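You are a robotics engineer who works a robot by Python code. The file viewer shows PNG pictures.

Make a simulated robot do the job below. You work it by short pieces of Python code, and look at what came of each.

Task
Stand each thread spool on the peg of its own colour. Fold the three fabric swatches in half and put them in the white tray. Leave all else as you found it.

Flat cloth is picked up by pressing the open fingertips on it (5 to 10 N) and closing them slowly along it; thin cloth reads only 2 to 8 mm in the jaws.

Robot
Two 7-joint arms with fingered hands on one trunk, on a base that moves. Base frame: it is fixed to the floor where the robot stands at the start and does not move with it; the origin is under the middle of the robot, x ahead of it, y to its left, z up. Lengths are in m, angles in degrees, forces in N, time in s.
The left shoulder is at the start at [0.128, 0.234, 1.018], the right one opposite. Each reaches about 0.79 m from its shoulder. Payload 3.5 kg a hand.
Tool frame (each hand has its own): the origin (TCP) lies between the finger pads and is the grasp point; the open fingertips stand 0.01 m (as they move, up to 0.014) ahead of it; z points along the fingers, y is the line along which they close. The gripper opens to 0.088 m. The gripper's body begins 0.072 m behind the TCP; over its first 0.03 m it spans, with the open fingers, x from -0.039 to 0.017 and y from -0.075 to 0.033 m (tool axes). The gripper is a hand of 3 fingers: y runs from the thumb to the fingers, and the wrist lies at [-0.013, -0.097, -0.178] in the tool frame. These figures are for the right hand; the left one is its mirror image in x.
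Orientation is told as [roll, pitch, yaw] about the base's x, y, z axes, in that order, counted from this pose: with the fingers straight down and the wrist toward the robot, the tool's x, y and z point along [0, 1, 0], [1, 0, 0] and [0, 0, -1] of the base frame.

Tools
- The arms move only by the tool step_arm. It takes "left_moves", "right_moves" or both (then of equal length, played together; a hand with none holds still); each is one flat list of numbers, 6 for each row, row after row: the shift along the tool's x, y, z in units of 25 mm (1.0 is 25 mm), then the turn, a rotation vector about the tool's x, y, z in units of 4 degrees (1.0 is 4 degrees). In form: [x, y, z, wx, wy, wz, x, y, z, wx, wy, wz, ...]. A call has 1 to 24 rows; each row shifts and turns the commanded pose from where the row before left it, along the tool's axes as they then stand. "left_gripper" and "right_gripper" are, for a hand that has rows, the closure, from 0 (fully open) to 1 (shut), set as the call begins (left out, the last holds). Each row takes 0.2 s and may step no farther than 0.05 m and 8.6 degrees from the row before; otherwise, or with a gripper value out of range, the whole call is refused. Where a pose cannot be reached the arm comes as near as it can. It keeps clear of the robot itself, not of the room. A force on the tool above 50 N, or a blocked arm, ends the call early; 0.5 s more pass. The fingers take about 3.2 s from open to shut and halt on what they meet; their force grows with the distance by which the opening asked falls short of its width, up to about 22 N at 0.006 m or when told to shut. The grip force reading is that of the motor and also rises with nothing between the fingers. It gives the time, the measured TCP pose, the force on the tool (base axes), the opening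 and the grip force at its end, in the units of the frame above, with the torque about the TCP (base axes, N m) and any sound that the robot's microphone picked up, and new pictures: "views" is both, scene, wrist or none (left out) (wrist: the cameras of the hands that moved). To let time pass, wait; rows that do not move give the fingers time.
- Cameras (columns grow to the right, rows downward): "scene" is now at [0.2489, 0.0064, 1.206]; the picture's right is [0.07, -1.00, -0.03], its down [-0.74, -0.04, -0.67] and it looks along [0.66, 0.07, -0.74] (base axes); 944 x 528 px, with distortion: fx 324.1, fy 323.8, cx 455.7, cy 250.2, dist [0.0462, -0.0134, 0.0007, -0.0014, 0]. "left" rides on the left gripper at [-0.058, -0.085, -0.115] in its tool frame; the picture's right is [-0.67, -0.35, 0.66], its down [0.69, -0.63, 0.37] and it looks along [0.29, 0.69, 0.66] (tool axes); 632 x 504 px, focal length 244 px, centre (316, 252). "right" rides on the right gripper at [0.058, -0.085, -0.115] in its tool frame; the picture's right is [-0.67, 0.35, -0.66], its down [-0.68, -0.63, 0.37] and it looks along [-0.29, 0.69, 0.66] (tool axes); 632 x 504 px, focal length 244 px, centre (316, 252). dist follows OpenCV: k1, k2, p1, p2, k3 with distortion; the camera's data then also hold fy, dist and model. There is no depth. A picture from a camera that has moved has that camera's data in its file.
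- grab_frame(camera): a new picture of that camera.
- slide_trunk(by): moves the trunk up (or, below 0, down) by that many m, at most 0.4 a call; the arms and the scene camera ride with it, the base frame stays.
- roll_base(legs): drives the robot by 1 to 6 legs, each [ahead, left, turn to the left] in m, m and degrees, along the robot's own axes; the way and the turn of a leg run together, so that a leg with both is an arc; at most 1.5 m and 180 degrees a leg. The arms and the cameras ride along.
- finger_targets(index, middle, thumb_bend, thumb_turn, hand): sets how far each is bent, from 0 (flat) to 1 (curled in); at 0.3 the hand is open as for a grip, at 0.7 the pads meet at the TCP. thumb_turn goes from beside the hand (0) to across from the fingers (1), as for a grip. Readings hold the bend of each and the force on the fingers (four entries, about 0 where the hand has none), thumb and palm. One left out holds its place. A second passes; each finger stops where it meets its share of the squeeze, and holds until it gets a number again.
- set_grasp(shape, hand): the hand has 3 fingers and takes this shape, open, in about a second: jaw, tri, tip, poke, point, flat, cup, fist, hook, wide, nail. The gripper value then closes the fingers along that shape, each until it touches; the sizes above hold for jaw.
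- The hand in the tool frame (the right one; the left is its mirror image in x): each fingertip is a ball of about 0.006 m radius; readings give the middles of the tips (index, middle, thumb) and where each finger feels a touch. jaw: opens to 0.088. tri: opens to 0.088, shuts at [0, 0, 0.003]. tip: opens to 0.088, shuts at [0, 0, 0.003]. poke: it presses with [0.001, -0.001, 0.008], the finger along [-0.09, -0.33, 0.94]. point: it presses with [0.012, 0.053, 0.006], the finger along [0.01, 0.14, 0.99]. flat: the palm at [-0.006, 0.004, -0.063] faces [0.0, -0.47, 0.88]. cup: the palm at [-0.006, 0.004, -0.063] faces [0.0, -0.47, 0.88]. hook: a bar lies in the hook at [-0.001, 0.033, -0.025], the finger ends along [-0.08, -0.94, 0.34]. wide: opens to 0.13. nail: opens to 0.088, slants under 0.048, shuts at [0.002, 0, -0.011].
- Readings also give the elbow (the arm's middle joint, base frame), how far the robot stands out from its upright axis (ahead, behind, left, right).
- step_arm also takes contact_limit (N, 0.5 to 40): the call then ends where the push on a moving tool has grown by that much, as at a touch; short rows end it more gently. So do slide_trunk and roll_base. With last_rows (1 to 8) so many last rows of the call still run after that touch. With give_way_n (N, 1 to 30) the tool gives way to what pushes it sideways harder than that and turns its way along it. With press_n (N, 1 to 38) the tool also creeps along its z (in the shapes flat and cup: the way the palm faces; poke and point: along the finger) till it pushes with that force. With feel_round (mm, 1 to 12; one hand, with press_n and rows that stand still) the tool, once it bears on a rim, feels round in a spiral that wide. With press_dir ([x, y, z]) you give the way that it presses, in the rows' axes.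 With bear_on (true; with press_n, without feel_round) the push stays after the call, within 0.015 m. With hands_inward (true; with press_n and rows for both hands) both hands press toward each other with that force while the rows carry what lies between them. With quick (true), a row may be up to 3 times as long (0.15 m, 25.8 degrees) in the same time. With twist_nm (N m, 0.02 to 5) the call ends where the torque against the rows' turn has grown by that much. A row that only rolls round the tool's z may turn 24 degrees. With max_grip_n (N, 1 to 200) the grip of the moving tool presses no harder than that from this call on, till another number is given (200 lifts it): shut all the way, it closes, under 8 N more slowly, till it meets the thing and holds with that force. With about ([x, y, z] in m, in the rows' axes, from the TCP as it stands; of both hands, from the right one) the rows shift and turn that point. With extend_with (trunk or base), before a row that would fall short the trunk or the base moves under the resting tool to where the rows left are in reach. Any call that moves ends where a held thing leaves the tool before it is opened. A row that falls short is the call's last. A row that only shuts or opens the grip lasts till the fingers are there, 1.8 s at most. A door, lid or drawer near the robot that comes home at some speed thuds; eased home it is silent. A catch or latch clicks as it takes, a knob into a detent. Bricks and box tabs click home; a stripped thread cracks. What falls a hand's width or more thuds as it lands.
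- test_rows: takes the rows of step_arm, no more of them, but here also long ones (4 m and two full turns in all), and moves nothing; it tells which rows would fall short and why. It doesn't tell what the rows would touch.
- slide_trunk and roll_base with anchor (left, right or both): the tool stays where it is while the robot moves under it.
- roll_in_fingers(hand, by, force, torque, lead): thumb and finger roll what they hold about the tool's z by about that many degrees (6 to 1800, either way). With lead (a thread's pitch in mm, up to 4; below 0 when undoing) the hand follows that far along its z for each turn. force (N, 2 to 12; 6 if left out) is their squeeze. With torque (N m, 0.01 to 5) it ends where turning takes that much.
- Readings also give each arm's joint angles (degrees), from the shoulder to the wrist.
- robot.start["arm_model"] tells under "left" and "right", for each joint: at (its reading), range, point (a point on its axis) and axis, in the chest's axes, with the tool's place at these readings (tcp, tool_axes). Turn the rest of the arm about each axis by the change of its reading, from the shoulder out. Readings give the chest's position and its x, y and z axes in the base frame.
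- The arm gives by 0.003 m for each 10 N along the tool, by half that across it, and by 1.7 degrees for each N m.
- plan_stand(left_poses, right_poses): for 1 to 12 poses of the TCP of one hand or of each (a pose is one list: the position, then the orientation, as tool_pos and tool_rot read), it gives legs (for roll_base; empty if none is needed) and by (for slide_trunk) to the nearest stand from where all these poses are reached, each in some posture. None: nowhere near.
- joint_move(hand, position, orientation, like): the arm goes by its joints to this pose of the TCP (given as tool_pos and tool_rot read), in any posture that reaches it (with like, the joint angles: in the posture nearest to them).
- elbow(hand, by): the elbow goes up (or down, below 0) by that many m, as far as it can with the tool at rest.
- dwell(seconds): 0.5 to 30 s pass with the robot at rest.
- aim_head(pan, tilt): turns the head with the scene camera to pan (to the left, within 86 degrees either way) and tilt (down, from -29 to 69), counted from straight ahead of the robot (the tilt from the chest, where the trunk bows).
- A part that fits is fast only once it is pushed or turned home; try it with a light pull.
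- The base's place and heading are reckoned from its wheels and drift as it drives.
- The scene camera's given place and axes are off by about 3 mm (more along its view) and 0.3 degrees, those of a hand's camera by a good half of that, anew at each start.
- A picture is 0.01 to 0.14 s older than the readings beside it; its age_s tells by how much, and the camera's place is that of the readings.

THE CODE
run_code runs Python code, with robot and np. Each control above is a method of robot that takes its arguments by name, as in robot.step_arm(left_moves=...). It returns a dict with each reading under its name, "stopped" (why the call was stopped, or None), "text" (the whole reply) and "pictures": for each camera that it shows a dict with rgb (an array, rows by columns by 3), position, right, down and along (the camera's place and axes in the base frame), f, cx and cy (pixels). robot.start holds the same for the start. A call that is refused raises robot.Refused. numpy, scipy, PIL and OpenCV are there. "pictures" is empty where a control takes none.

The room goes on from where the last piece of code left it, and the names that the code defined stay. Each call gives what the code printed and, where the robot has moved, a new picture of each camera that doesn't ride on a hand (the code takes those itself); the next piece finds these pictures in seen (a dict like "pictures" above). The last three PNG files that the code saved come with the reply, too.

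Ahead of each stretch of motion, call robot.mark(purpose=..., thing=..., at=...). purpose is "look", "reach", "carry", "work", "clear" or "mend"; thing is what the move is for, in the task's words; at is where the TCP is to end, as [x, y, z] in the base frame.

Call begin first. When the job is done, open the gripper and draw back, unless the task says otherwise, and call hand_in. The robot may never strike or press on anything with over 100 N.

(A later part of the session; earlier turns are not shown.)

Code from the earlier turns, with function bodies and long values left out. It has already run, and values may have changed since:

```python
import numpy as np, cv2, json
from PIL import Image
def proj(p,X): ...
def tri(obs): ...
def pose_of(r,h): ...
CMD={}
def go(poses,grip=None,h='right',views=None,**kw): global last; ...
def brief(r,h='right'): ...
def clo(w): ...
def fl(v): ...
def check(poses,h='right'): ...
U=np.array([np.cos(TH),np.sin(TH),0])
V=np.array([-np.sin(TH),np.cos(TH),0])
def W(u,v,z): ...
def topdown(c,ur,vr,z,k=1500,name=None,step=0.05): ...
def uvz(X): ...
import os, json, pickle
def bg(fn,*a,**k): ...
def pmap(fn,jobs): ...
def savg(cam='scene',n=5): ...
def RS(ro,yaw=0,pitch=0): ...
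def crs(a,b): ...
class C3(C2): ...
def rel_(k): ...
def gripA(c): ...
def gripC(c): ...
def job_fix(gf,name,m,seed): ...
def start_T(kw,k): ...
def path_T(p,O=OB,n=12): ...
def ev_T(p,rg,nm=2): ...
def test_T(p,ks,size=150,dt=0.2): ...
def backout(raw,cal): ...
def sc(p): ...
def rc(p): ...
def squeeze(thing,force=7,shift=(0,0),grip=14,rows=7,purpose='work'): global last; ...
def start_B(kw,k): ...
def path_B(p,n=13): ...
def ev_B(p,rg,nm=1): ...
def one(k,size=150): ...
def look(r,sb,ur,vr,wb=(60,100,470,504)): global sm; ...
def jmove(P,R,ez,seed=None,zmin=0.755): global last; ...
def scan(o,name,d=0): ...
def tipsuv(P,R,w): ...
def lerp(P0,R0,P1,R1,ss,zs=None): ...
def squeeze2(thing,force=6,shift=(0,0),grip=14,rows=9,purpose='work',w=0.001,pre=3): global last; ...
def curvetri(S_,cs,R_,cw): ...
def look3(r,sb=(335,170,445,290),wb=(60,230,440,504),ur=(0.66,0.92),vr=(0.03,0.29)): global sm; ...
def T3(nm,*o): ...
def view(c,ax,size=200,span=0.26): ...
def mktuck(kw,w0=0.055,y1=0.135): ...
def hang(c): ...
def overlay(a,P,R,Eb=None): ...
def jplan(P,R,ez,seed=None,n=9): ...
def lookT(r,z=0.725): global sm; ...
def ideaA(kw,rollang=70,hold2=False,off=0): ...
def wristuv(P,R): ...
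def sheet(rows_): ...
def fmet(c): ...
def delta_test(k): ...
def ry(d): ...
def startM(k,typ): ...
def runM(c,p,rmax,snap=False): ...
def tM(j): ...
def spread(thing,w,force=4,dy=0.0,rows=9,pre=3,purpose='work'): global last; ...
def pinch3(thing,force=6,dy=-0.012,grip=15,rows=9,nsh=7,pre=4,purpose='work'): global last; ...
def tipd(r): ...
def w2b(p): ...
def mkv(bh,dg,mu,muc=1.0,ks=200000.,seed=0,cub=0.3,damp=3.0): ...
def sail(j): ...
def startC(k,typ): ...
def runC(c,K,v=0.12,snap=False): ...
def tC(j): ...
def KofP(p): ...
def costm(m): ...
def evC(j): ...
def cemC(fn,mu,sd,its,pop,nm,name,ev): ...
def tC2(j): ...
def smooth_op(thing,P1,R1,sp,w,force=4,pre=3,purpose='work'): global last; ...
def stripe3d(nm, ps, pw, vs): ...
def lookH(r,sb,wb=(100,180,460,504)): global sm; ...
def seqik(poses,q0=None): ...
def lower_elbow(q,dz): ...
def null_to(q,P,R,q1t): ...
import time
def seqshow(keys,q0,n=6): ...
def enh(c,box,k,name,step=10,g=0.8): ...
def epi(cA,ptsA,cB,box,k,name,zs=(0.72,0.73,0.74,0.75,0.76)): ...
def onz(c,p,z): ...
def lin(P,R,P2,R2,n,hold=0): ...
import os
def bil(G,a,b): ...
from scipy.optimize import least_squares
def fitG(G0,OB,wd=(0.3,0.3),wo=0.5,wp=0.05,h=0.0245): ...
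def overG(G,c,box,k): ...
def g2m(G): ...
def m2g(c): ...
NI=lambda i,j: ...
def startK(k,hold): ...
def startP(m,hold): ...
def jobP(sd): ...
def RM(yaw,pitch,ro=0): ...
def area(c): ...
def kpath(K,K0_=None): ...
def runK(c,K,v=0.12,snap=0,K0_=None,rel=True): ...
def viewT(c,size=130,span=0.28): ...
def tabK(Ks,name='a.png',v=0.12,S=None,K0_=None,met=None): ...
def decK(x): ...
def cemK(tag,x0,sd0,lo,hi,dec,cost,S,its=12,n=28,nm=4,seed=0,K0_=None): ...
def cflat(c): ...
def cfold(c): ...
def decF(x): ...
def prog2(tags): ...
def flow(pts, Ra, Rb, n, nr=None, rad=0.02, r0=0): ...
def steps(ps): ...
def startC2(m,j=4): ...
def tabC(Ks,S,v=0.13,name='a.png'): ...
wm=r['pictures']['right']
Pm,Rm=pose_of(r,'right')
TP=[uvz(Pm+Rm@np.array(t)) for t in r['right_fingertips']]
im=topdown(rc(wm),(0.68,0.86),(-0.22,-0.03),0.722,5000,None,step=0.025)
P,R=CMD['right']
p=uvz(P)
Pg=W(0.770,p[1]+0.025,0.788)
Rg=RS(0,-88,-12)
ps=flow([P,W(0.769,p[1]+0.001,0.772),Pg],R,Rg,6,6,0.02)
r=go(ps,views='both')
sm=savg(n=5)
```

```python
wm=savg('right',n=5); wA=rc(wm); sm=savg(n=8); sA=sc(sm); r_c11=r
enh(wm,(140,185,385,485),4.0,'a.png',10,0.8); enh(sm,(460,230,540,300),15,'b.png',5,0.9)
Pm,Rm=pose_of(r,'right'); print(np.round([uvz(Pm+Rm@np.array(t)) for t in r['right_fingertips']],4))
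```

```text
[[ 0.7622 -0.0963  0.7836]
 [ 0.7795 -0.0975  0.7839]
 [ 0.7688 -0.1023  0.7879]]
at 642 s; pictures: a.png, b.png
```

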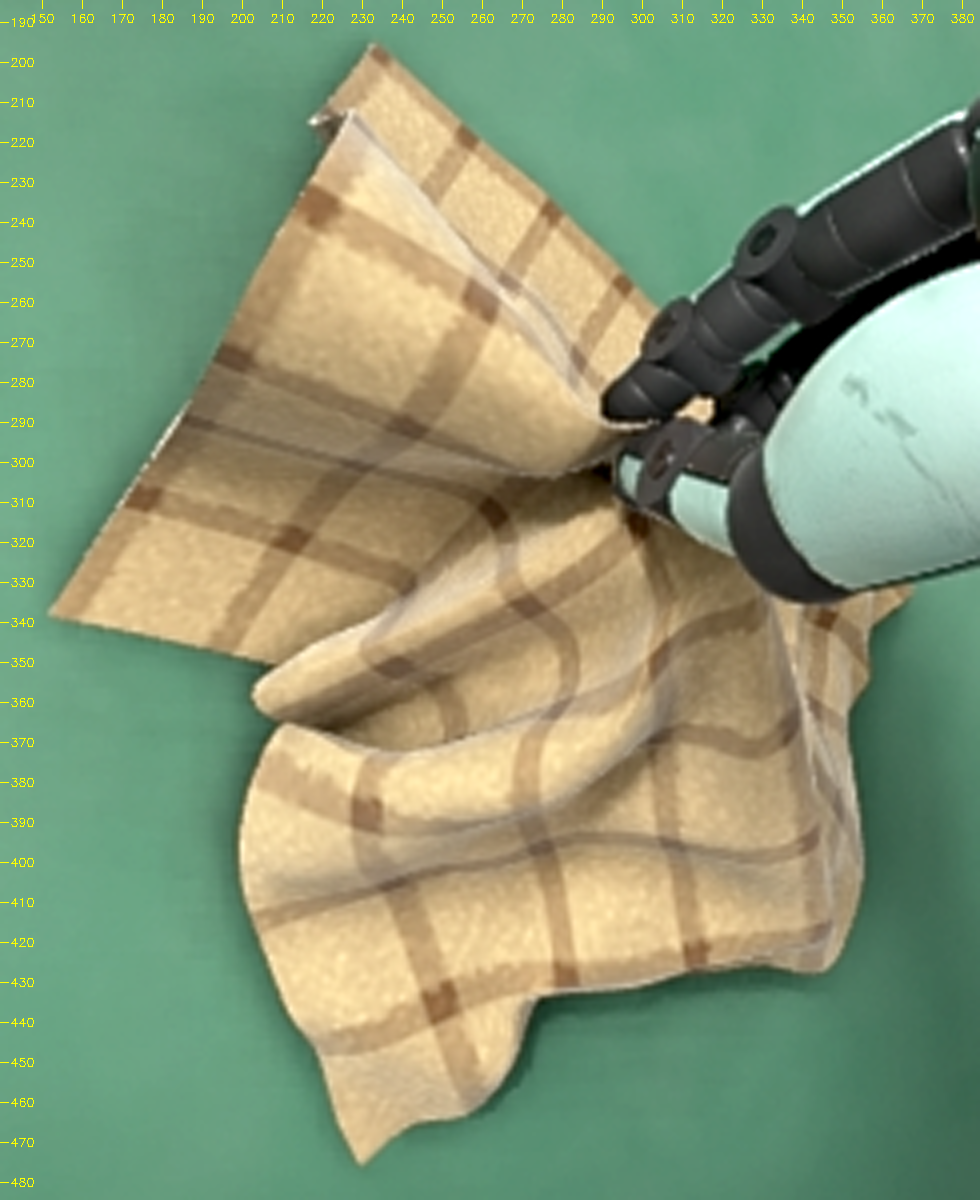

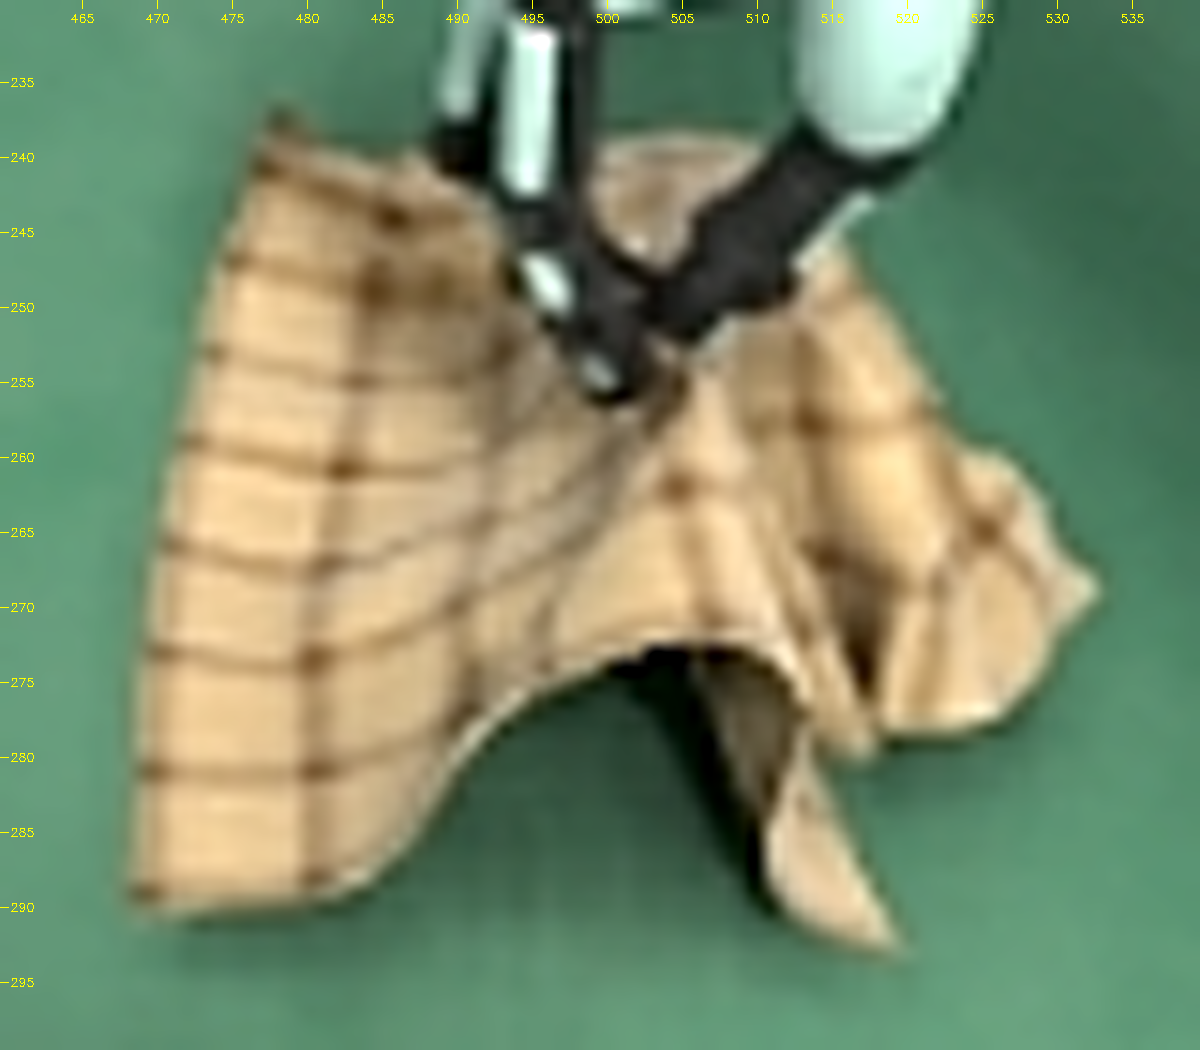

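```python
OW={(0,0):(234,198),(1,0):(256,219),(2,0):(277,237),(3,0):(295,255),(0,1):(221,215),(0,4):(219,236),(1,4):(260,259),(0,5):(197,274),(1,5):(241,291),(0,6):(185,290),(1,6):(229,301),(0,7):(175,309),(1,7):(212,319),(2,7):(243,331),(0,8):(153,338),(1,8):(196,347),(2,6):(263,313),(3,6):(271,336),(4,6):(279,362),(5,6):(272,388),(6,6):(276,397),(7,6):(281,428),(3,7):(238,351),(4,7):(252,372),(5,7):(231,388),(6,7):(235,405),(7,7):(250,435),(8,7):(259,461),(3,8):(208,364),(5,8):(204,378),(6,8):(204,414),(7,8):(222,446),(8,8):(230,475),(3,5):(299,315),(4,5):(304,350),(5,5):(306,369),(6,5):(309,396),(7,5):(314,423),(5,4):(340,365),(6,4):(343,393),(7,4):(346,418)}
OS={(0,0):(469.3,289),(1,0):(469.7,281),(2,0):(470,273.2),(3,0):(471,266),(4,0):(472,259),(5,0):(473.5,253),(6,0):(475,247),(7,0):(477,241),(8,0):(478.5,237.5),(0,1):(480.5,288),(1,1):(480.5,281),(2,1):(480.5,273.5),(3,1):(481.5,267),(4,1):(482.3,261),(5,1):(483.3,255),(6,1):(484.5,248.7),(7,1):(485.7,244),(1,2):(490.5,277.5),(2,2):(490.5,269.5),(3,2):(491.5,263.5),(0,3):(496,274),(0,4):(506,271.5),(1,4):(504.7,262),(0,5):(512.5,276),(0,8):(520,293),(7,7):(525,264.7),(8,8):(533,268.7),(3,8):(517,280),(5,8):(521,278)}
for k in OW:
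    if k in OS: T3(str(k),(wA,OW[k]),(sA,OS[k]))
for k in [(5,7),(5,6),(7,6),(7,5),(7,4),(3,6),(3,7)]: 
    print(k,[ (z,tuple(np.round(np.ravel(proj(sA,W(*onz(wA,OW[k],z),z))),1))) for z in (0.725,0.74,0.755,0.77)])
```

```text
(0, 0) [ 0.6932 -0.0438  0.7213] [0.3 0.1]
(1, 0) [ 0.7185 -0.0439  0.7201] [0.1 0. ]
(2, 0) [ 0.7432 -0.0433  0.7204] [0.1 0. ]
(3, 0) [ 0.7674 -0.0446  0.7208] [0.1 0. ]
(0, 1) [ 0.6964 -0.067   0.7285] [1.  0.4]
(0, 4) [ 0.7065 -0.1041  0.7838] [0.3 0.1]
(1, 4) [ 0.731  -0.1007  0.7877] [0.2 0. ]
(0, 5) [ 0.712  -0.1239  0.7711] [0.7 0.1]
(0, 8) [ 0.7199 -0.1613  0.7204] [1.  0.2]
(7, 7) [ 0.8112 -0.1789  0.7291] [0.1 0. ]
(3, 8) [ 0.7596 -0.1572  0.7205] [0.7 0.2]
(5, 8) [ 0.7612 -0.1646  0.728 ] [0.1 0. ]
(8, 8) [ 0.8178 -0.2048  0.7179] [1.2 0.2]
(5, 7) [(0.725, (np.float64(518.7), np.float64(272.3))), (0.74, (np.float64(521.1), np.float64(269.6))), (0.755, (np.float64(523.7), np.float64(266.9))), (0.77, (np.float64(526.4), np.float64(263.9)))]
(5, 6) [(0.725, (np.float64(512.5), np.float64(262.9))), (0.74, (np.float64(515.3), np.float64(260.8))), (0.755, (np.float64(518.2), np.float64(258.7))), (0.77, (np.float64(521.2), np.float64(256.4)))]
(7, 6) [(0.725, (np.float64(519.0), np.float64(258.5))), (0.74, (np.float64(521.4), np.float64(256.8))), (0.755, (np.float64(523.8), np.float64(255.0))), (0.77, (np.float64(526.4), np.float64(253.0)))]
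(7, 5) [(0.725, (np.float64(512.9), np.float64(250.3))), (0.74, (np.float64(515.6), np.float64(249.1))), (0.755, (np.float64(518.4), np.float64(247.7))), (0.77, (np.float64(521.3), np.float64(246.4)))]
(7, 4) [(0.725, (np.float64(506.3), np.float64(241.3))), (0.74, (np.float64(509.3), np.float64(240.6))), (0.755, (np.float64(512.4), np.float64(239.9))), (0.77, (np.float64(515.6), np.float64(239.1)))]
(3, 6) [(0.725, (np.float64(501.1), np.float64(266.3))), (0.74, (np.float64(504.6), np.float64(264.0))), (0.755, (np.float64(508.3), np.float64(261.6))), (0.77, (np.float64(512.2), np.float64(259.1)))]
(3, 7) [(0.725, (np.float64(510.3), np.float64(273.3))), (0.74, (np.float64(513.3), np.float64(270.5))), (0.755, (np.float64(516.5), np.float64(267.6))), (0.77, (np.float64(519.8), np.float64(264.6)))]
at 642 s; pictures: none, as the robot has not moved
```

```python
X3={k:uvz(tri([(wA,np.array(OW[k],float)),(sA,np.array(OS[k],float))])[0]) for k in OW if k in OS}
# first guess: heights by column, places from the pictures
zc=[0.720,0.724,0.742,0.764,0.785,0.768,0.748,0.730,0.720]
G0=np.full((9,9,3),np.nan)
for i in range(9):
    for k in range(9):
        z=zc[k]-(0.006*max(i-4,0) if 2<=k<=6 else 0)
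        if (i,k) in X3: G0[i,k]=X3[i,k]
        elif (i,k) in OW: G0[i,k]=np.r_[onz(wA,OW[i,k],z),z]
        elif (i,k) in OS: G0[i,k]=np.r_[onz(sA,OS[i,k],z),z]
        else: G0[i,k]=[0.695+0.0235*i,[-0.044,-0.068,-0.084,-0.096,-0.105,-0.125,-0.145,-0.16,-0.165][k]-0.004*max(i-3,0),z]
G0[2,8]=[0.765,-0.145,0.72]; G0[4,8]=[0.778,-0.15,0.72]
def projN(c,X):
    Xb=X[:,0:1]*U+X[:,1:2]*V+X[:,2:3]*np.array([0,0,1.]); return np.array(proj(c,Xb)).reshape(-1,2)
def fit2D(G0,obs,pins,wd=(0.3,0.3),wp=0.04,wb=0.04,h=0.0245):
    def res(x):
        G=x.reshape(9,9,3); n=lambda d: np.linalg.norm(d,axis=-1).ravel(); o=[]
        for c,O,w in obs:
            X=np.array([bil(G,min(i+0.12,8),min(k+0.12,8)) for i,k in O]); o.append(w*(projN(c,X)-np.array(list(O.values()),float)).ravel())
        return np.r_[1000*np.r_[n(G[1:]-G[:-1])-h,n(G[:,1:]-G[:,:-1])-h,wd[0]*(n(G[1:,1:]-G[:-1,:-1])-h*2**.5),wd[1]*(n(G[1:,:-1]-G[:-1,1:])-h*2**.5),0.5*np.ravel([bil(G,a,b)-X for a,b,X in pins]),wp*(G-G0).ravel(),wb*(G[2:]-2*G[1:-1]+G[:-2]).ravel(),wb*(G[:,2:]-2*G[:,1:-1]+G[:,:-2]).ravel(),2*np.minimum(G[...,2]-0.719,0).ravel()],np.concatenate(o)]
    o=least_squares(res,G0.ravel(),max_nfev=40); print('cost',round(o.cost,1)); return o.x.reshape(9,9,3)
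pins=[(2.7,4.2,np.array([0.769,-0.099,0.793]))]
t0=time.time(); GF2={'a':fit2D(G0,[(wA,OW,0.25),(sA,OS,0.8)],pins,(0.7,0.05)),'b':fit2D(G0,[(wA,OW,0.25),(sA,OS,0.8)],pins,(0.05,0.7))}; print(time.time()-t0)
Image.fromarray(np.vstack([np.hstack([overG(GF2[k],wA,(130,185,400,485),2),overG(GF2[k],sA,(455,228,545,303),8)]) for k in 'ab'])).save('a.png')
print(np.round(GF2['a'][...,2]*1000-719).astype(int))
```

```text
cost 88.9
cost 115.9
36.18240547180176
[[ 1 10 32 55 67 57 34 12  0]
 [ 0  9 27 49 71 59 35 12  0]
 [ 0  8 26 50 72 58 34 13  0]
 [ 0  7 23 48 72 50 30 28 13]
 [ 0  4 22 43 67 61 38 19  0]
 [ 0  2 21 42 63 55 47 32 14]
 [ 0  3 15 36 54 40 27 15  4]
 [ 1  1 11 30 45 34 18  6  0]
 [ 0  0  8 22 34 23  6  0  0]]
at 642 s; pictures: a.png
```

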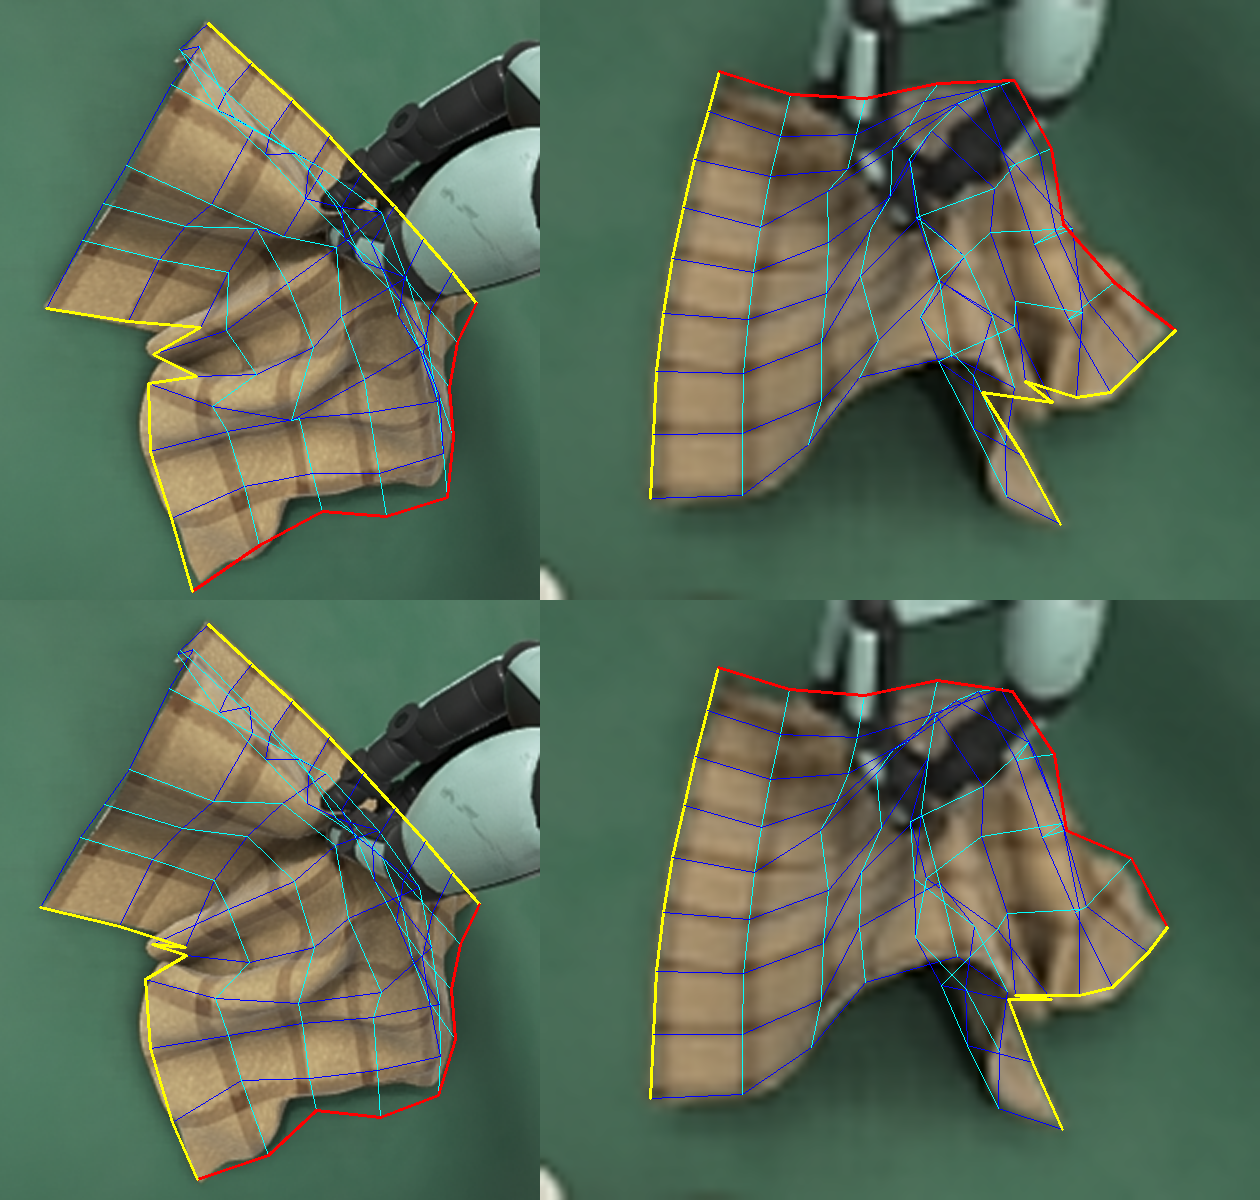

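```python
class C4(C3):
    ty=9.0; tr=0.0
    def ang(s):
        A=s.x[s.T[:,0]]; nr=crs(s.x[s.T[:,1]]-A,s.x[s.T[:,2]]-A); nr/=np.sqrt((nr*nr).sum(1))[:,None]; nn=nr[s.Hn]; m=len(s.H); n1,n2=nn[:m],nn[m:]
        th=np.arctan2((crs(n2,n1)*(s.He@s.x)).sum(1),(n1*n2).sum(1)); th+=2*np.pi*np.round((s.th0-th)/(2*np.pi)); s.th0=th; return th,nn
    def hinge(s):
        th,nn=s.ang(); e=np.clip(th-s.tr,-s.ty,s.ty); s.tr=th-e
        M=s.kh*((1-s.fe)*e+s.fe*th); s.ab=-s.HA@(nn*np.r_[M,M][:,None])
def mk4(bh,dg,mu,muc,ks,seed,damp,ty,fe):
    c=C4(n=9,L=0.196,diag=dg,bl=0.004,bh=bh,dgf=0.7,cub=0,ks=ks,kd=1.0,mu=mu,muc=muc,damp=damp,th=0.003,seed=seed); c.ty=ty; c.fe=fe; return c
OFF=np.array([0.725,-0.389,0.719]); KC0=[0.770,-0.099,0.788,0,0,0]
def start4(m,hold):
    c=mk4(**m); G=GF2['a' if m['dg']=='T' else 'b']
    c.x=g2m(G).copy(); c.x[:,2]=np.maximum(c.x[:,2],0); c.P=np.array(KC0[:3])-OFF; c.R=np.eye(3)
    c.keep([NI(*h) for h in hold]); d=c.damp; c.damp=40; c.move(c.P,t=0.3); c.damp=d; c.move(c.P,t=0.4); return c
HS4=[[(3,4)],[(3,4),(2,4)],[(3,4),(3,5)],[(3,4),(2,4),(3,5)],[(3,3),(3,4),(3,5)]]
def err4(c):
    G=m2g(c); return 1000*np.linalg.norm(G-GF2['a'],axis=2).mean()
def job4(sd):
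    rg=np.random.default_rng(sd); m=dict(bh=rg.uniform(0.012,0.034),dg='TTF'[rg.integers(3)],mu=rg.uniform(0.6,1.2),muc=rg.uniform(0.6,1.8),ks=[60000.,120000.][rg.integers(2)],seed=sd,damp=rg.uniform(4,7),ty=rg.uniform(0.15,1.0),fe=rg.uniform(0.05,0.6)); h=int(rg.integers(5))
    try: e=err4(start4(m,HS4[h]))
    except Exception: e=99
    return (float(e) if np.isfinite(e) else 99,m,h)
t0=time.time(); R4=pmap(job4,list(range(200))); R4.sort(key=lambda a:a[0]); print(time.time()-t0)
for e,m,h in R4[:14]+R4[50:52]+R4[100:102]: print(round(e,1),{k:(round(v,3) if isinstance(v,float) else v) for k,v in m.items()},h)
S4=[start4(m,HS4[h]) for e,m,h in R4[:10]]
ims=[overG(m2g(c),wA,(130,185,400,485),1) for c in S4]
Image.fromarray(np.vstack([np.hstack(ims[:5]),np.hstack(ims[5:])])).save('a.png')
```

```text
47.38165640830994
5.1 {'bh': 0.032, 'dg': 'T', 'mu': 1.177, 'muc': 0.754, 'ks': 120000.0, 'seed': 179, 'damp': 6.203, 'ty': 0.271, 'fe': 0.226} 1
5.3 {'bh': 0.032, 'dg': 'T', 'mu': 1.004, 'muc': 1.167, 'ks': 60000.0, 'seed': 31, 'damp': 6.032, 'ty': 0.184, 'fe': 0.078} 3
5.7 {'bh': 0.034, 'dg': 'T', 'mu': 0.98, 'muc': 1.26, 'ks': 120000.0, 'seed': 147, 'damp': 6.326, 'ty': 0.39, 'fe': 0.105} 2
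5.7 {'bh': 0.031, 'dg': 'T', 'mu': 1.036, 'muc': 1.712, 'ks': 60000.0, 'seed': 196, 'damp': 4.335, 'ty': 0.161, 'fe': 0.093} 4
6.2 {'bh': 0.024, 'dg': 'T', 'mu': 1.05, 'muc': 0.998, 'ks': 120000.0, 'seed': 109, 'damp': 5.798, 'ty': 0.315, 'fe': 0.133} 1
6.3 {'bh': 0.032, 'dg': 'T', 'mu': 1.006, 'muc': 1.403, 'ks': 120000.0, 'seed': 74, 'damp': 5.695, 'ty': 0.596, 'fe': 0.052} 4
6.4 {'bh': 0.034, 'dg': 'T', 'mu': 0.674, 'muc': 1.157, 'ks': 60000.0, 'seed': 106, 'damp': 6.893, 'ty': 0.268, 'fe': 0.229} 1
6.4 {'bh': 0.03, 'dg': 'T', 'mu': 0.855, 'muc': 1.007, 'ks': 60000.0, 'seed': 146, 'damp': 6.713, 'ty': 0.285, 'fe': 0.112} 2
6.5 {'bh': 0.024, 'dg': 'T', 'mu': 0.814, 'muc': 1.371, 'ks': 120000.0, 'seed': 160, 'damp': 5.9, 'ty': 0.459, 'fe': 0.244} 1
6.5 {'bh': 0.03, 'dg': 'T', 'mu': 1.009, 'muc': 1.465, 'ks': 120000.0, 'seed': 76, 'damp': 4.234, 'ty': 0.413, 'fe': 0.359} 1
6.6 {'bh': 0.028, 'dg': 'T', 'mu': 0.879, 'muc': 0.724, 'ks': 120000.0, 'seed': 47, 'damp': 6.901, 'ty': 0.423, 'fe': 0.16} 2
6.7 {'bh': 0.024, 'dg': 'T', 'mu': 0.736, 'muc': 1.057, 'ks': 120000.0, 'seed': 95, 'damp': 5.231, 'ty': 0.555, 'fe': 0.139} 3
6.7 {'bh': 0.032, 'dg': 'F', 'mu': 1.154, 'muc': 0.643, 'ks': 60000.0, 'seed': 79, 'damp': 4.262, 'ty': 0.257, 'fe': 0.313} 3
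6.9 {'bh': 0.025, 'dg': 'T', 'mu': 0.703, 'muc': 1.177, 'ks': 120000.0, 'seed': 87, 'damp': 5.284, 'ty': 0.31, 'fe': 0.347} 3
7.7 {'bh': 0.031, 'dg': 'T', 'mu': 1.059, 'muc': 0.639, 'ks': 120000.0, 'seed': 28, 'damp': 4.151, 'ty': 0.43, 'fe': 0.532} 1
7.7 {'bh': 0.027, 'dg': 'T', 'mu': 0.912, 'muc': 1.774, 'ks': 60000.0, 'seed': 97, 'damp': 4.54, 'ty': 0.785, 'fe': 0.068} 4
8.4 {'bh': 0.032, 'dg': 'T', 'mu': 0.644, 'muc': 1.349, 'ks': 120000.0, 'seed': 66, 'damp': 5.418, 'ty': 0.872, 'fe': 0.107} 4
8.4 {'bh': 0.029, 'dg': 'T', 'mu': 1.026, 'muc': 0.707, 'ks': 120000.0, 'seed': 21, 'damp': 5.892, 'ty': 0.984, 'fe': 0.283} 4
at 642 s; pictures: a.png
```

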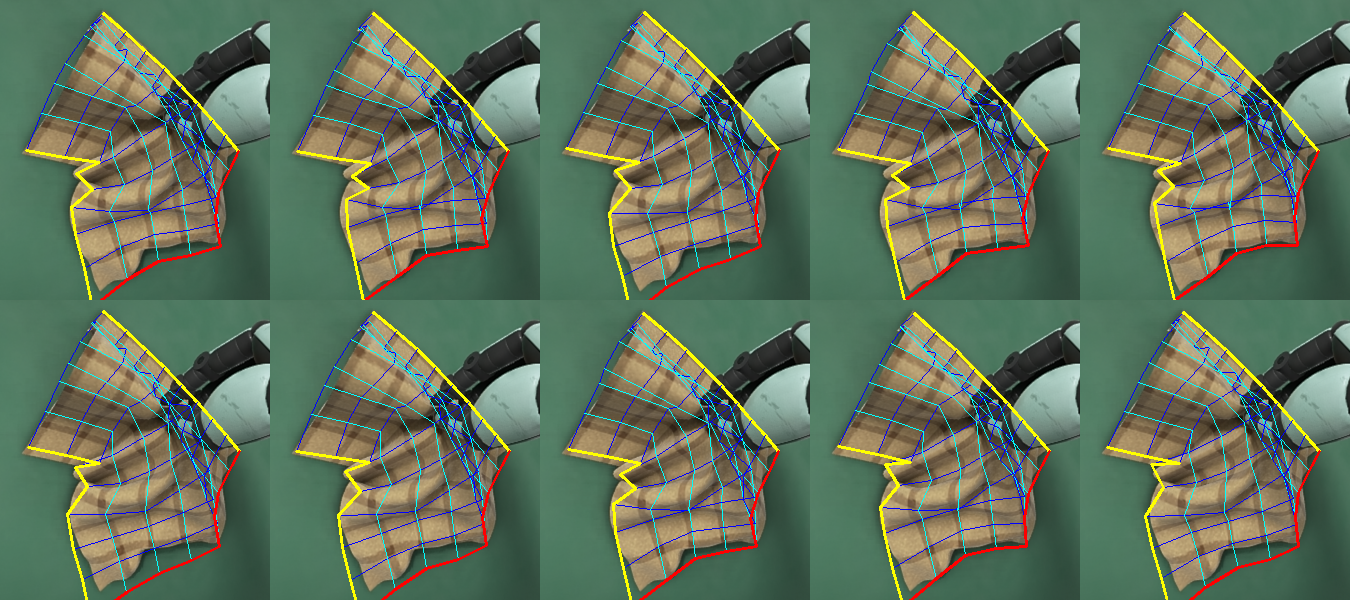

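```python
pick=[0,4,8,9,11,13]+[i for i,(e,m,h) in enumerate(R4) if m['bh']<0.021 and m['dg']=='T'][:3]+[[i for i,(e,m,h) in enumerate(R4) if m['bh']<0.026 and m['dg']=='F'][0]]
print([(round(R4[i][0],1),round(R4[i][1]['bh'],3),round(R4[i][1]['ty'],2),round(R4[i][1]['fe'],2)) for i in pick])
S4=[start4(R4[i][1],HS4[R4[i][2]]) for i in pick]
def fmetJ(c):
    X=c.x.reshape(9,9,3); d=np.linalg.norm((X-X[:,::-1])[:,:4,:2],axis=2)
    return np.round([d.mean()*1000,d[:3].mean()*1000,d[0,0]*1000,d[8,0]*1000,area(c),c.x[:,2].max()*1000]).astype(int)
mJ=lambda c:' '.join(map(str,fmetJ(c)))
t0=time.time()
tabK([[(0.772,-0.03,0.778,0,0,-20),(0.775,0.05,0.762,0,0,-20),(0.778,0.12,0.742,0,0,-20)],
[(0.79,-0.03,0.778,0,0,-20),(0.82,0.04,0.762,0,0,-20),(0.86,0.09,0.742,0,0,-20)],
[(0.772,-0.03,0.778,0,0,-20),(0.775,0.05,0.762,0,0,-20),(0.80,0.085,0.755,0,0,-20),(0.86,0.09,0.742,0,0,-20)],
[(0.772,-0.04,0.76,0,0,-20),(0.775,0.05,0.755,0,0,-20),(0.778,0.10,0.76,0,0,-20),(0.778,0.065,0.738,0,0,-10)],
[(0.77,-0.15,0.785,0,0,25),(0.77,-0.25,0.77,0,0,40),(0.77,-0.34,0.742,0,0,40)],
[(0.81,-0.09,0.775,0,0,-10),(0.82,-0.02,0.775,0,0,-20),(0.82,0.06,0.762,0,0,-20),(0.82,0.12,0.742,0,0,-20)]],v=0.13,S=S4,K0_=KC0,met=mJ); print(time.time()-t0)
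```

```text
[(5.1, 0.032, 0.27, 0.23), (6.2, 0.024, 0.32, 0.13), (6.5, 0.024, 0.46, 0.24), (6.5, 0.03, 0.41, 0.36), (6.7, 0.024, 0.56, 0.14), (6.9, 0.025, 0.31, 0.35), (7.0, 0.02, 0.54, 0.16), (7.1, 0.02, 0.26, 0.43), (7.2, 0.021, 0.63, 0.4), (6.9, 0.024, 0.31, 0.55)]
57.12881302833557
at 642 s; pictures: a.png
```

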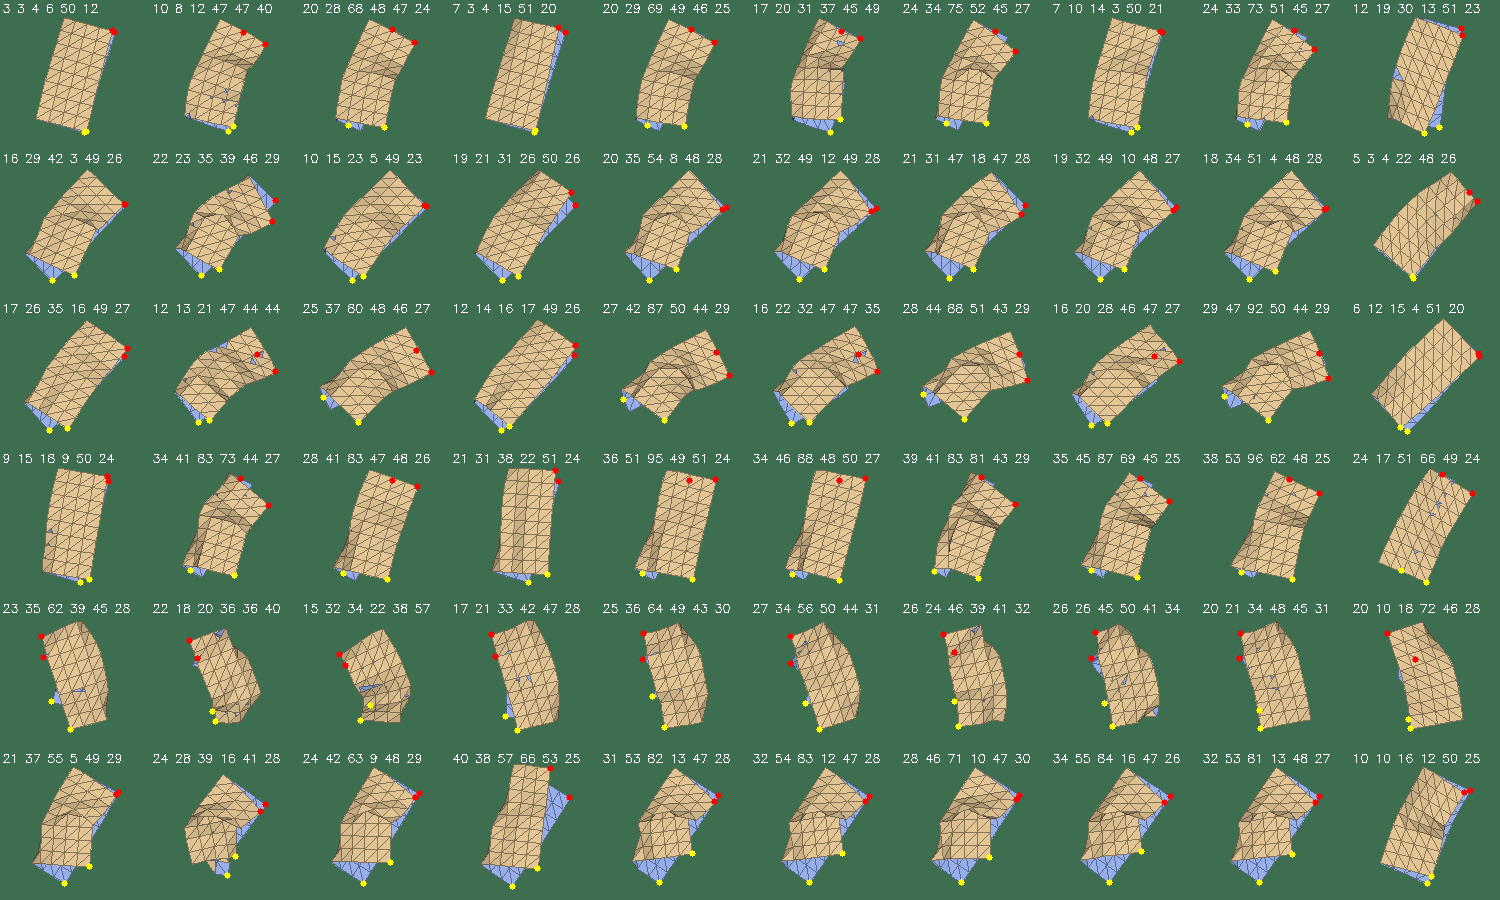

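```python
def cJ(c):
    f=fmetJ(c); return f[0]+0.3*f[1]+0.15*(f[2]+f[3])+1.0*max(49-f[4],0)+0.15*max(f[5]-20,0)
def decJ(x): return [(x[0],x[1],x[2],x[3],0,x[4]),(x[5],x[6],x[7],x[8],0,x[9]),(x[10],x[11],0.742,x[12],0,-20)],x[13]
xj=np.array([0.768,-0.035,0.787,0,-18, 0.765,0.045,0.772,0,-20, 0.765,0.125,0, 0.14])
sj=np.array([0.012,0.02,0.009,12,10, 0.014,0.025,0.010,12,8, 0.014,0.025,12, 0.04])
loj=np.array([0.745,-0.12,0.75,-35,-35, 0.745,-0.04,0.745,-35,-35, 0.745,0.04,-30, 0.08]); hij=np.array([0.83,0.03,0.83,35,15, 0.84,0.12,0.82,35,10, 0.84,0.17,30, 0.24])
def cemP(tag,x0,sd0,lo,hi,dec,cost,S,its,n,nm,K0_,seed=0):
    rg=np.random.default_rng(seed); m=x0.copy(); sd=sd0.copy(); hist=[]
    for it in range(its):
        X=np.clip(m+sd*rg.normal(size=(n,len(m))),lo,hi); X[0]=m; ks=rg.choice(len(S),nm,replace=False)
        def ev(x):
            K,v=dec(x); cs=[]
            for k in ks:
                try: v_=cost(runK(S[k],K,v,0,K0_)[0])
                except Exception: v_=99
                cs.append(v_ if np.isfinite(v_) else 99)
            return float(np.mean(cs))
        C=np.array(pmap(ev,list(X))); o=np.argsort(C)[:max(5,n//4)]; w=np.log(len(o)+0.5)-np.log(np.arange(1,len(o)+1)); w/=w.sum()
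        m2=w@X[o]; sd=0.75*sd+0.25*np.sqrt(w@(X[o]-m)**2); m=0.25*m+0.75*m2
        hist.append((m.copy(),sd.copy(),C[0],C[o].mean(),C.mean())); pickle.dump(hist,open(tag+'.pkl','wb'))
p1=bg(cemP,'kj',xj,sj,loj,hij,decJ,cJ,S4,10,24,4,KC0)
time.sleep(285); prog2(['kj'])
```

```text
kj 2 [(36, 26, 39), (21, 15, 28)]
[0.778, -0.019, 0.788, 1.013, -15.267, 0.774, 0.064, 0.778, 9.807, -22.816, 0.755, 0.134, -3.031, 0.123]
[0.012, 0.019, 0.007, 8.356, 10.488, 0.015, 0.027, 0.01, 13.017, 8.721, 0.013, 0.021, 9.845, 0.035]
at 642 s; pictures: none, as the robot has not moved
```

```python
time.sleep(290); prog2(['kj'])
```

```text
kj 5 [(36, 26, 39), (21, 15, 28), (11, 10, 22), (7, 5, 14), (12, 12, 20)]
[0.783, -0.011, 0.781, -1.108, -17.703, 0.784, 0.069, 0.778, 22.336, -30.563, 0.764, 0.131, 15.196, 0.118]
[0.01, 0.022, 0.007, 8.762, 8.297, 0.012, 0.023, 0.008, 10.509, 6.863, 0.009, 0.017, 9.598, 0.023]
at 642 s; pictures: none, as the robot has not moved
```

```python
time.sleep(290); prog2(['kj'])
```

```text
kj 8 [(36, 26, 39), (21, 15, 28), (11, 10, 22), (7, 5, 14), (12, 12, 20), (10, 10, 14), (10, 4, 12), (4, 3, 7)]
[0.787, -0.002, 0.773, 8.447, -19.768, 0.774, 0.066, 0.78, 27.93, -27.639, 0.763, 0.132, 20.622, 0.118]
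[0.01, 0.019, 0.007, 9.655, 7.133, 0.009, 0.019, 0.006, 8.668, 5.188, 0.008, 0.013, 8.678, 0.02]
at 642 s; pictures: none, as the robot has not moved
```

```python
os.waitpid(p1,0); prog2(['kj'])
h=pickle.load(open('kj.pkl','rb')); Kb,vb=decJ(h[-1][0]); Kb2,_=decJ(h[-3][0])
tabK([Kb,Kb2,[(0.783,-0.01,0.778,8,0,-18),(0.776,0.066,0.78,22,0,-24),(0.763,0.132,0.742,20,0,-20)],
[(0.775,-0.01,0.78,5,0,-18),(0.772,0.066,0.78,10,0,-22),(0.768,0.132,0.742,10,0,-20)]],v=0.12,S=S4,K0_=KC0,met=mJ)
```

```text
kj 10 [(36, 26, 39), (21, 15, 28), (11, 10, 22), (7, 5, 14), (12, 12, 20), (10, 10, 14), (10, 4, 12), (4, 3, 7), (4, 4, 10), (6, 3, 9)]
[0.793, -0.025, 0.773, 17.085, -22.499, 0.778, 0.061, 0.778, 23.588, -23.138, 0.764, 0.13, 23.899, 0.114]
[0.009, 0.021, 0.006, 9.496, 6.081, 0.008, 0.022, 0.005, 9.031, 5.675, 0.007, 0.012, 7.455, 0.017]
at 642 s; pictures: a.png
```

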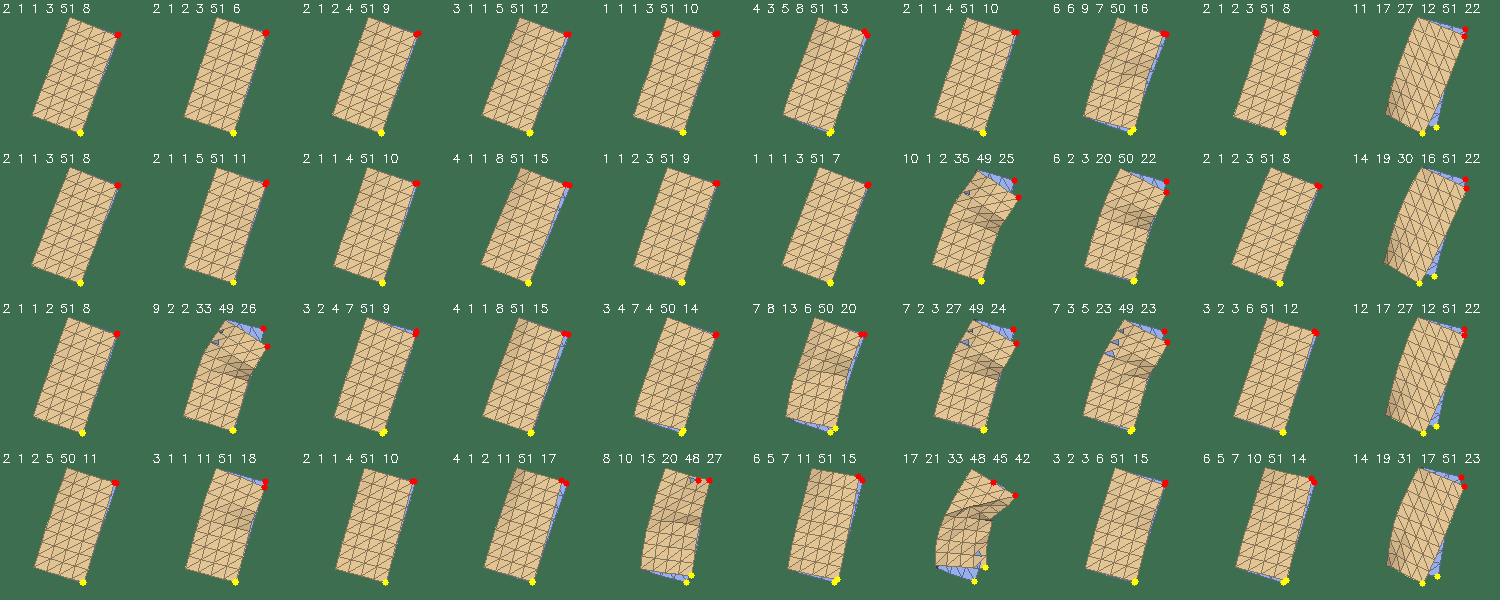

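```python
Kc=[(0.803,-0.025,0.773,17,0,-22),(0.795,0.061,0.778,24,0,-23),(0.784,0.133,0.744,24,0,-20)]
tabK([Kc,[(0.80,-0.025,0.773,17,0,-22),(0.79,0.061,0.778,24,0,-23),(0.777,0.133,0.744,24,0,-20)]],v=0.115,S=S4,K0_=KC0,met=mJ)
f_,L_=kpath(Kc,KC0); n=13; psF=[]
for i in range(1,n+1):
    t=i/n; t=0.6*t+0.4*(3*t*t-2*t**3); q=f_(t*L_); psF.append((W(*q[:3]),RS(0,-88+q[3],-12+q[5])))
print(steps(psF)); mg,er,E,Q,t=check(psF); print(mg,er,t)
for p,q,e in zip(psF,Q,E): print(uvz(p[0]).round(3),q.round(0),uvz(e).round(3))
```

```text
(np.float64(0.025), np.float64(6.4))
43.25147422002557 1.609195976799475e-07 every row is in reach
[ 0.778 -0.09   0.784] [  -2.   71.   42.   78.  121. -113.  -13.] [ 0.534 -0.26   0.922]
[ 0.786 -0.078  0.781] [   2.   75.   34.   75.  118. -112.   -9.] [ 0.547 -0.246  0.934]
[ 0.794 -0.064  0.777] [   9.   78.   24.   72.  117. -111.   -3.] [ 0.562 -0.225  0.947]
[ 0.8   -0.047  0.774] [  18.   81.   13.   68.  116. -112.    2.] [ 0.574 -0.2    0.954]
[ 0.803 -0.028  0.773] [  27.   80.    4.   65.  115. -114.    7.] [ 0.582 -0.178  0.955]
[ 0.802 -0.006  0.774] [  33.   79.   -1.   63.  114. -116.   11.] [ 0.587 -0.161  0.954]
[0.8   0.019 0.776] [  39.   78.   -5.   62.  113. -117.   16.] [ 0.591 -0.143  0.952]
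[0.797 0.044 0.778] [  45.   76.   -8.   61.  112. -119.   20.] [ 0.594 -0.124  0.95 ]
[0.794 0.066 0.778] [  49.   74.  -11.   60.  111. -120.   23.] [ 0.596 -0.106  0.948]
[0.792 0.087 0.773] [  52.   72.  -13.   58.  109. -119.   23.] [ 0.596 -0.091  0.943]
[0.789 0.105 0.763] [  54.   69.  -13.   57.  106. -118.   23.] [ 0.595 -0.079  0.937]
[0.786 0.12  0.753] [  55.   67.  -14.   57.  103. -115.   23.] [ 0.593 -0.069  0.93 ]
[0.784 0.133 0.744] [  56.   65.  -14.   56.  101. -113.   22.] [ 0.592 -0.062  0.925]
at 642 s; pictures: scene, a.png
```

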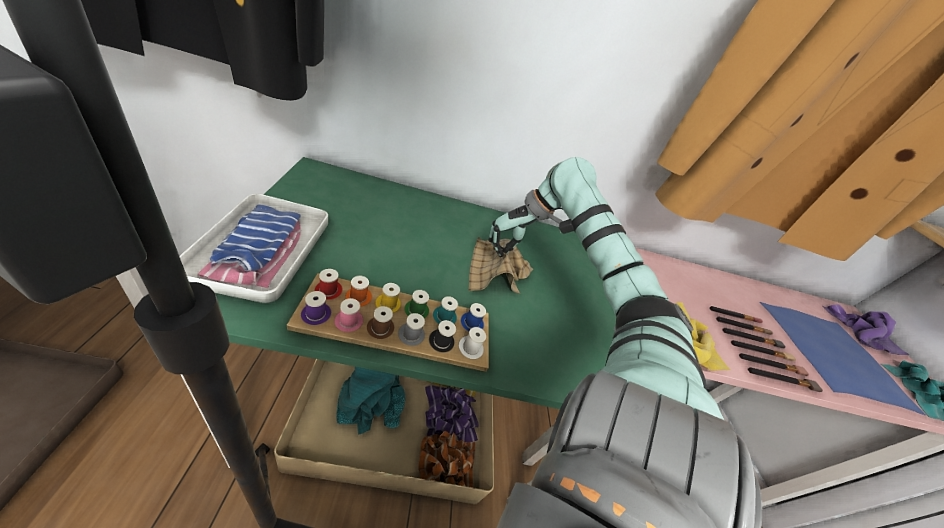

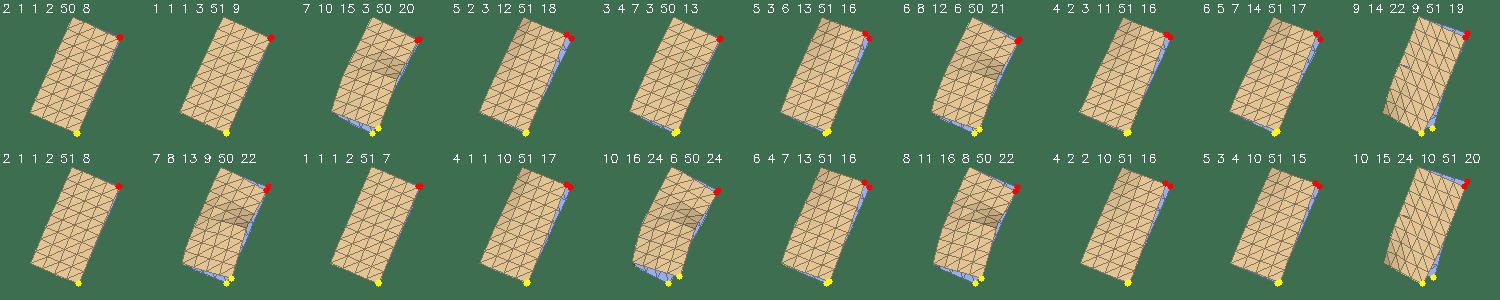

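```python
r=go(psF[:9],views='both'); brief(r); tipd(r)
sm=savg(n=5); enh(sm,(390,190,530,310),8,'b.png',5); enh(r['pictures']['right'],(120,190,440,504),3.5,'a.png',10,0.75)
```

```text
t 644.4 stop None pos [0.7789, 0.1631, 0.7768] [-0.3, 34.9, 71.1] err [-1.  -1.6 -1. ] F [0.6, -0.3, -1.1] w 0.0 gf 20.4 [0.0, 0.1, 0.1, 0.1, 0.1, 0.0] 
   q [47.4, 74.1, -9.2, 61.1, 110.5, -119.8, 23.0] elb [0.604, -0.036, 0.946] tips [[0.007, 0.0046, 0.0028], [-0.0103, 0.004, 0.0026], [-0.0017, -0.0007, -0.0004]]
tip dists [10.7 10.2]
at 644 s; pictures: scene, b.png, a.png
```

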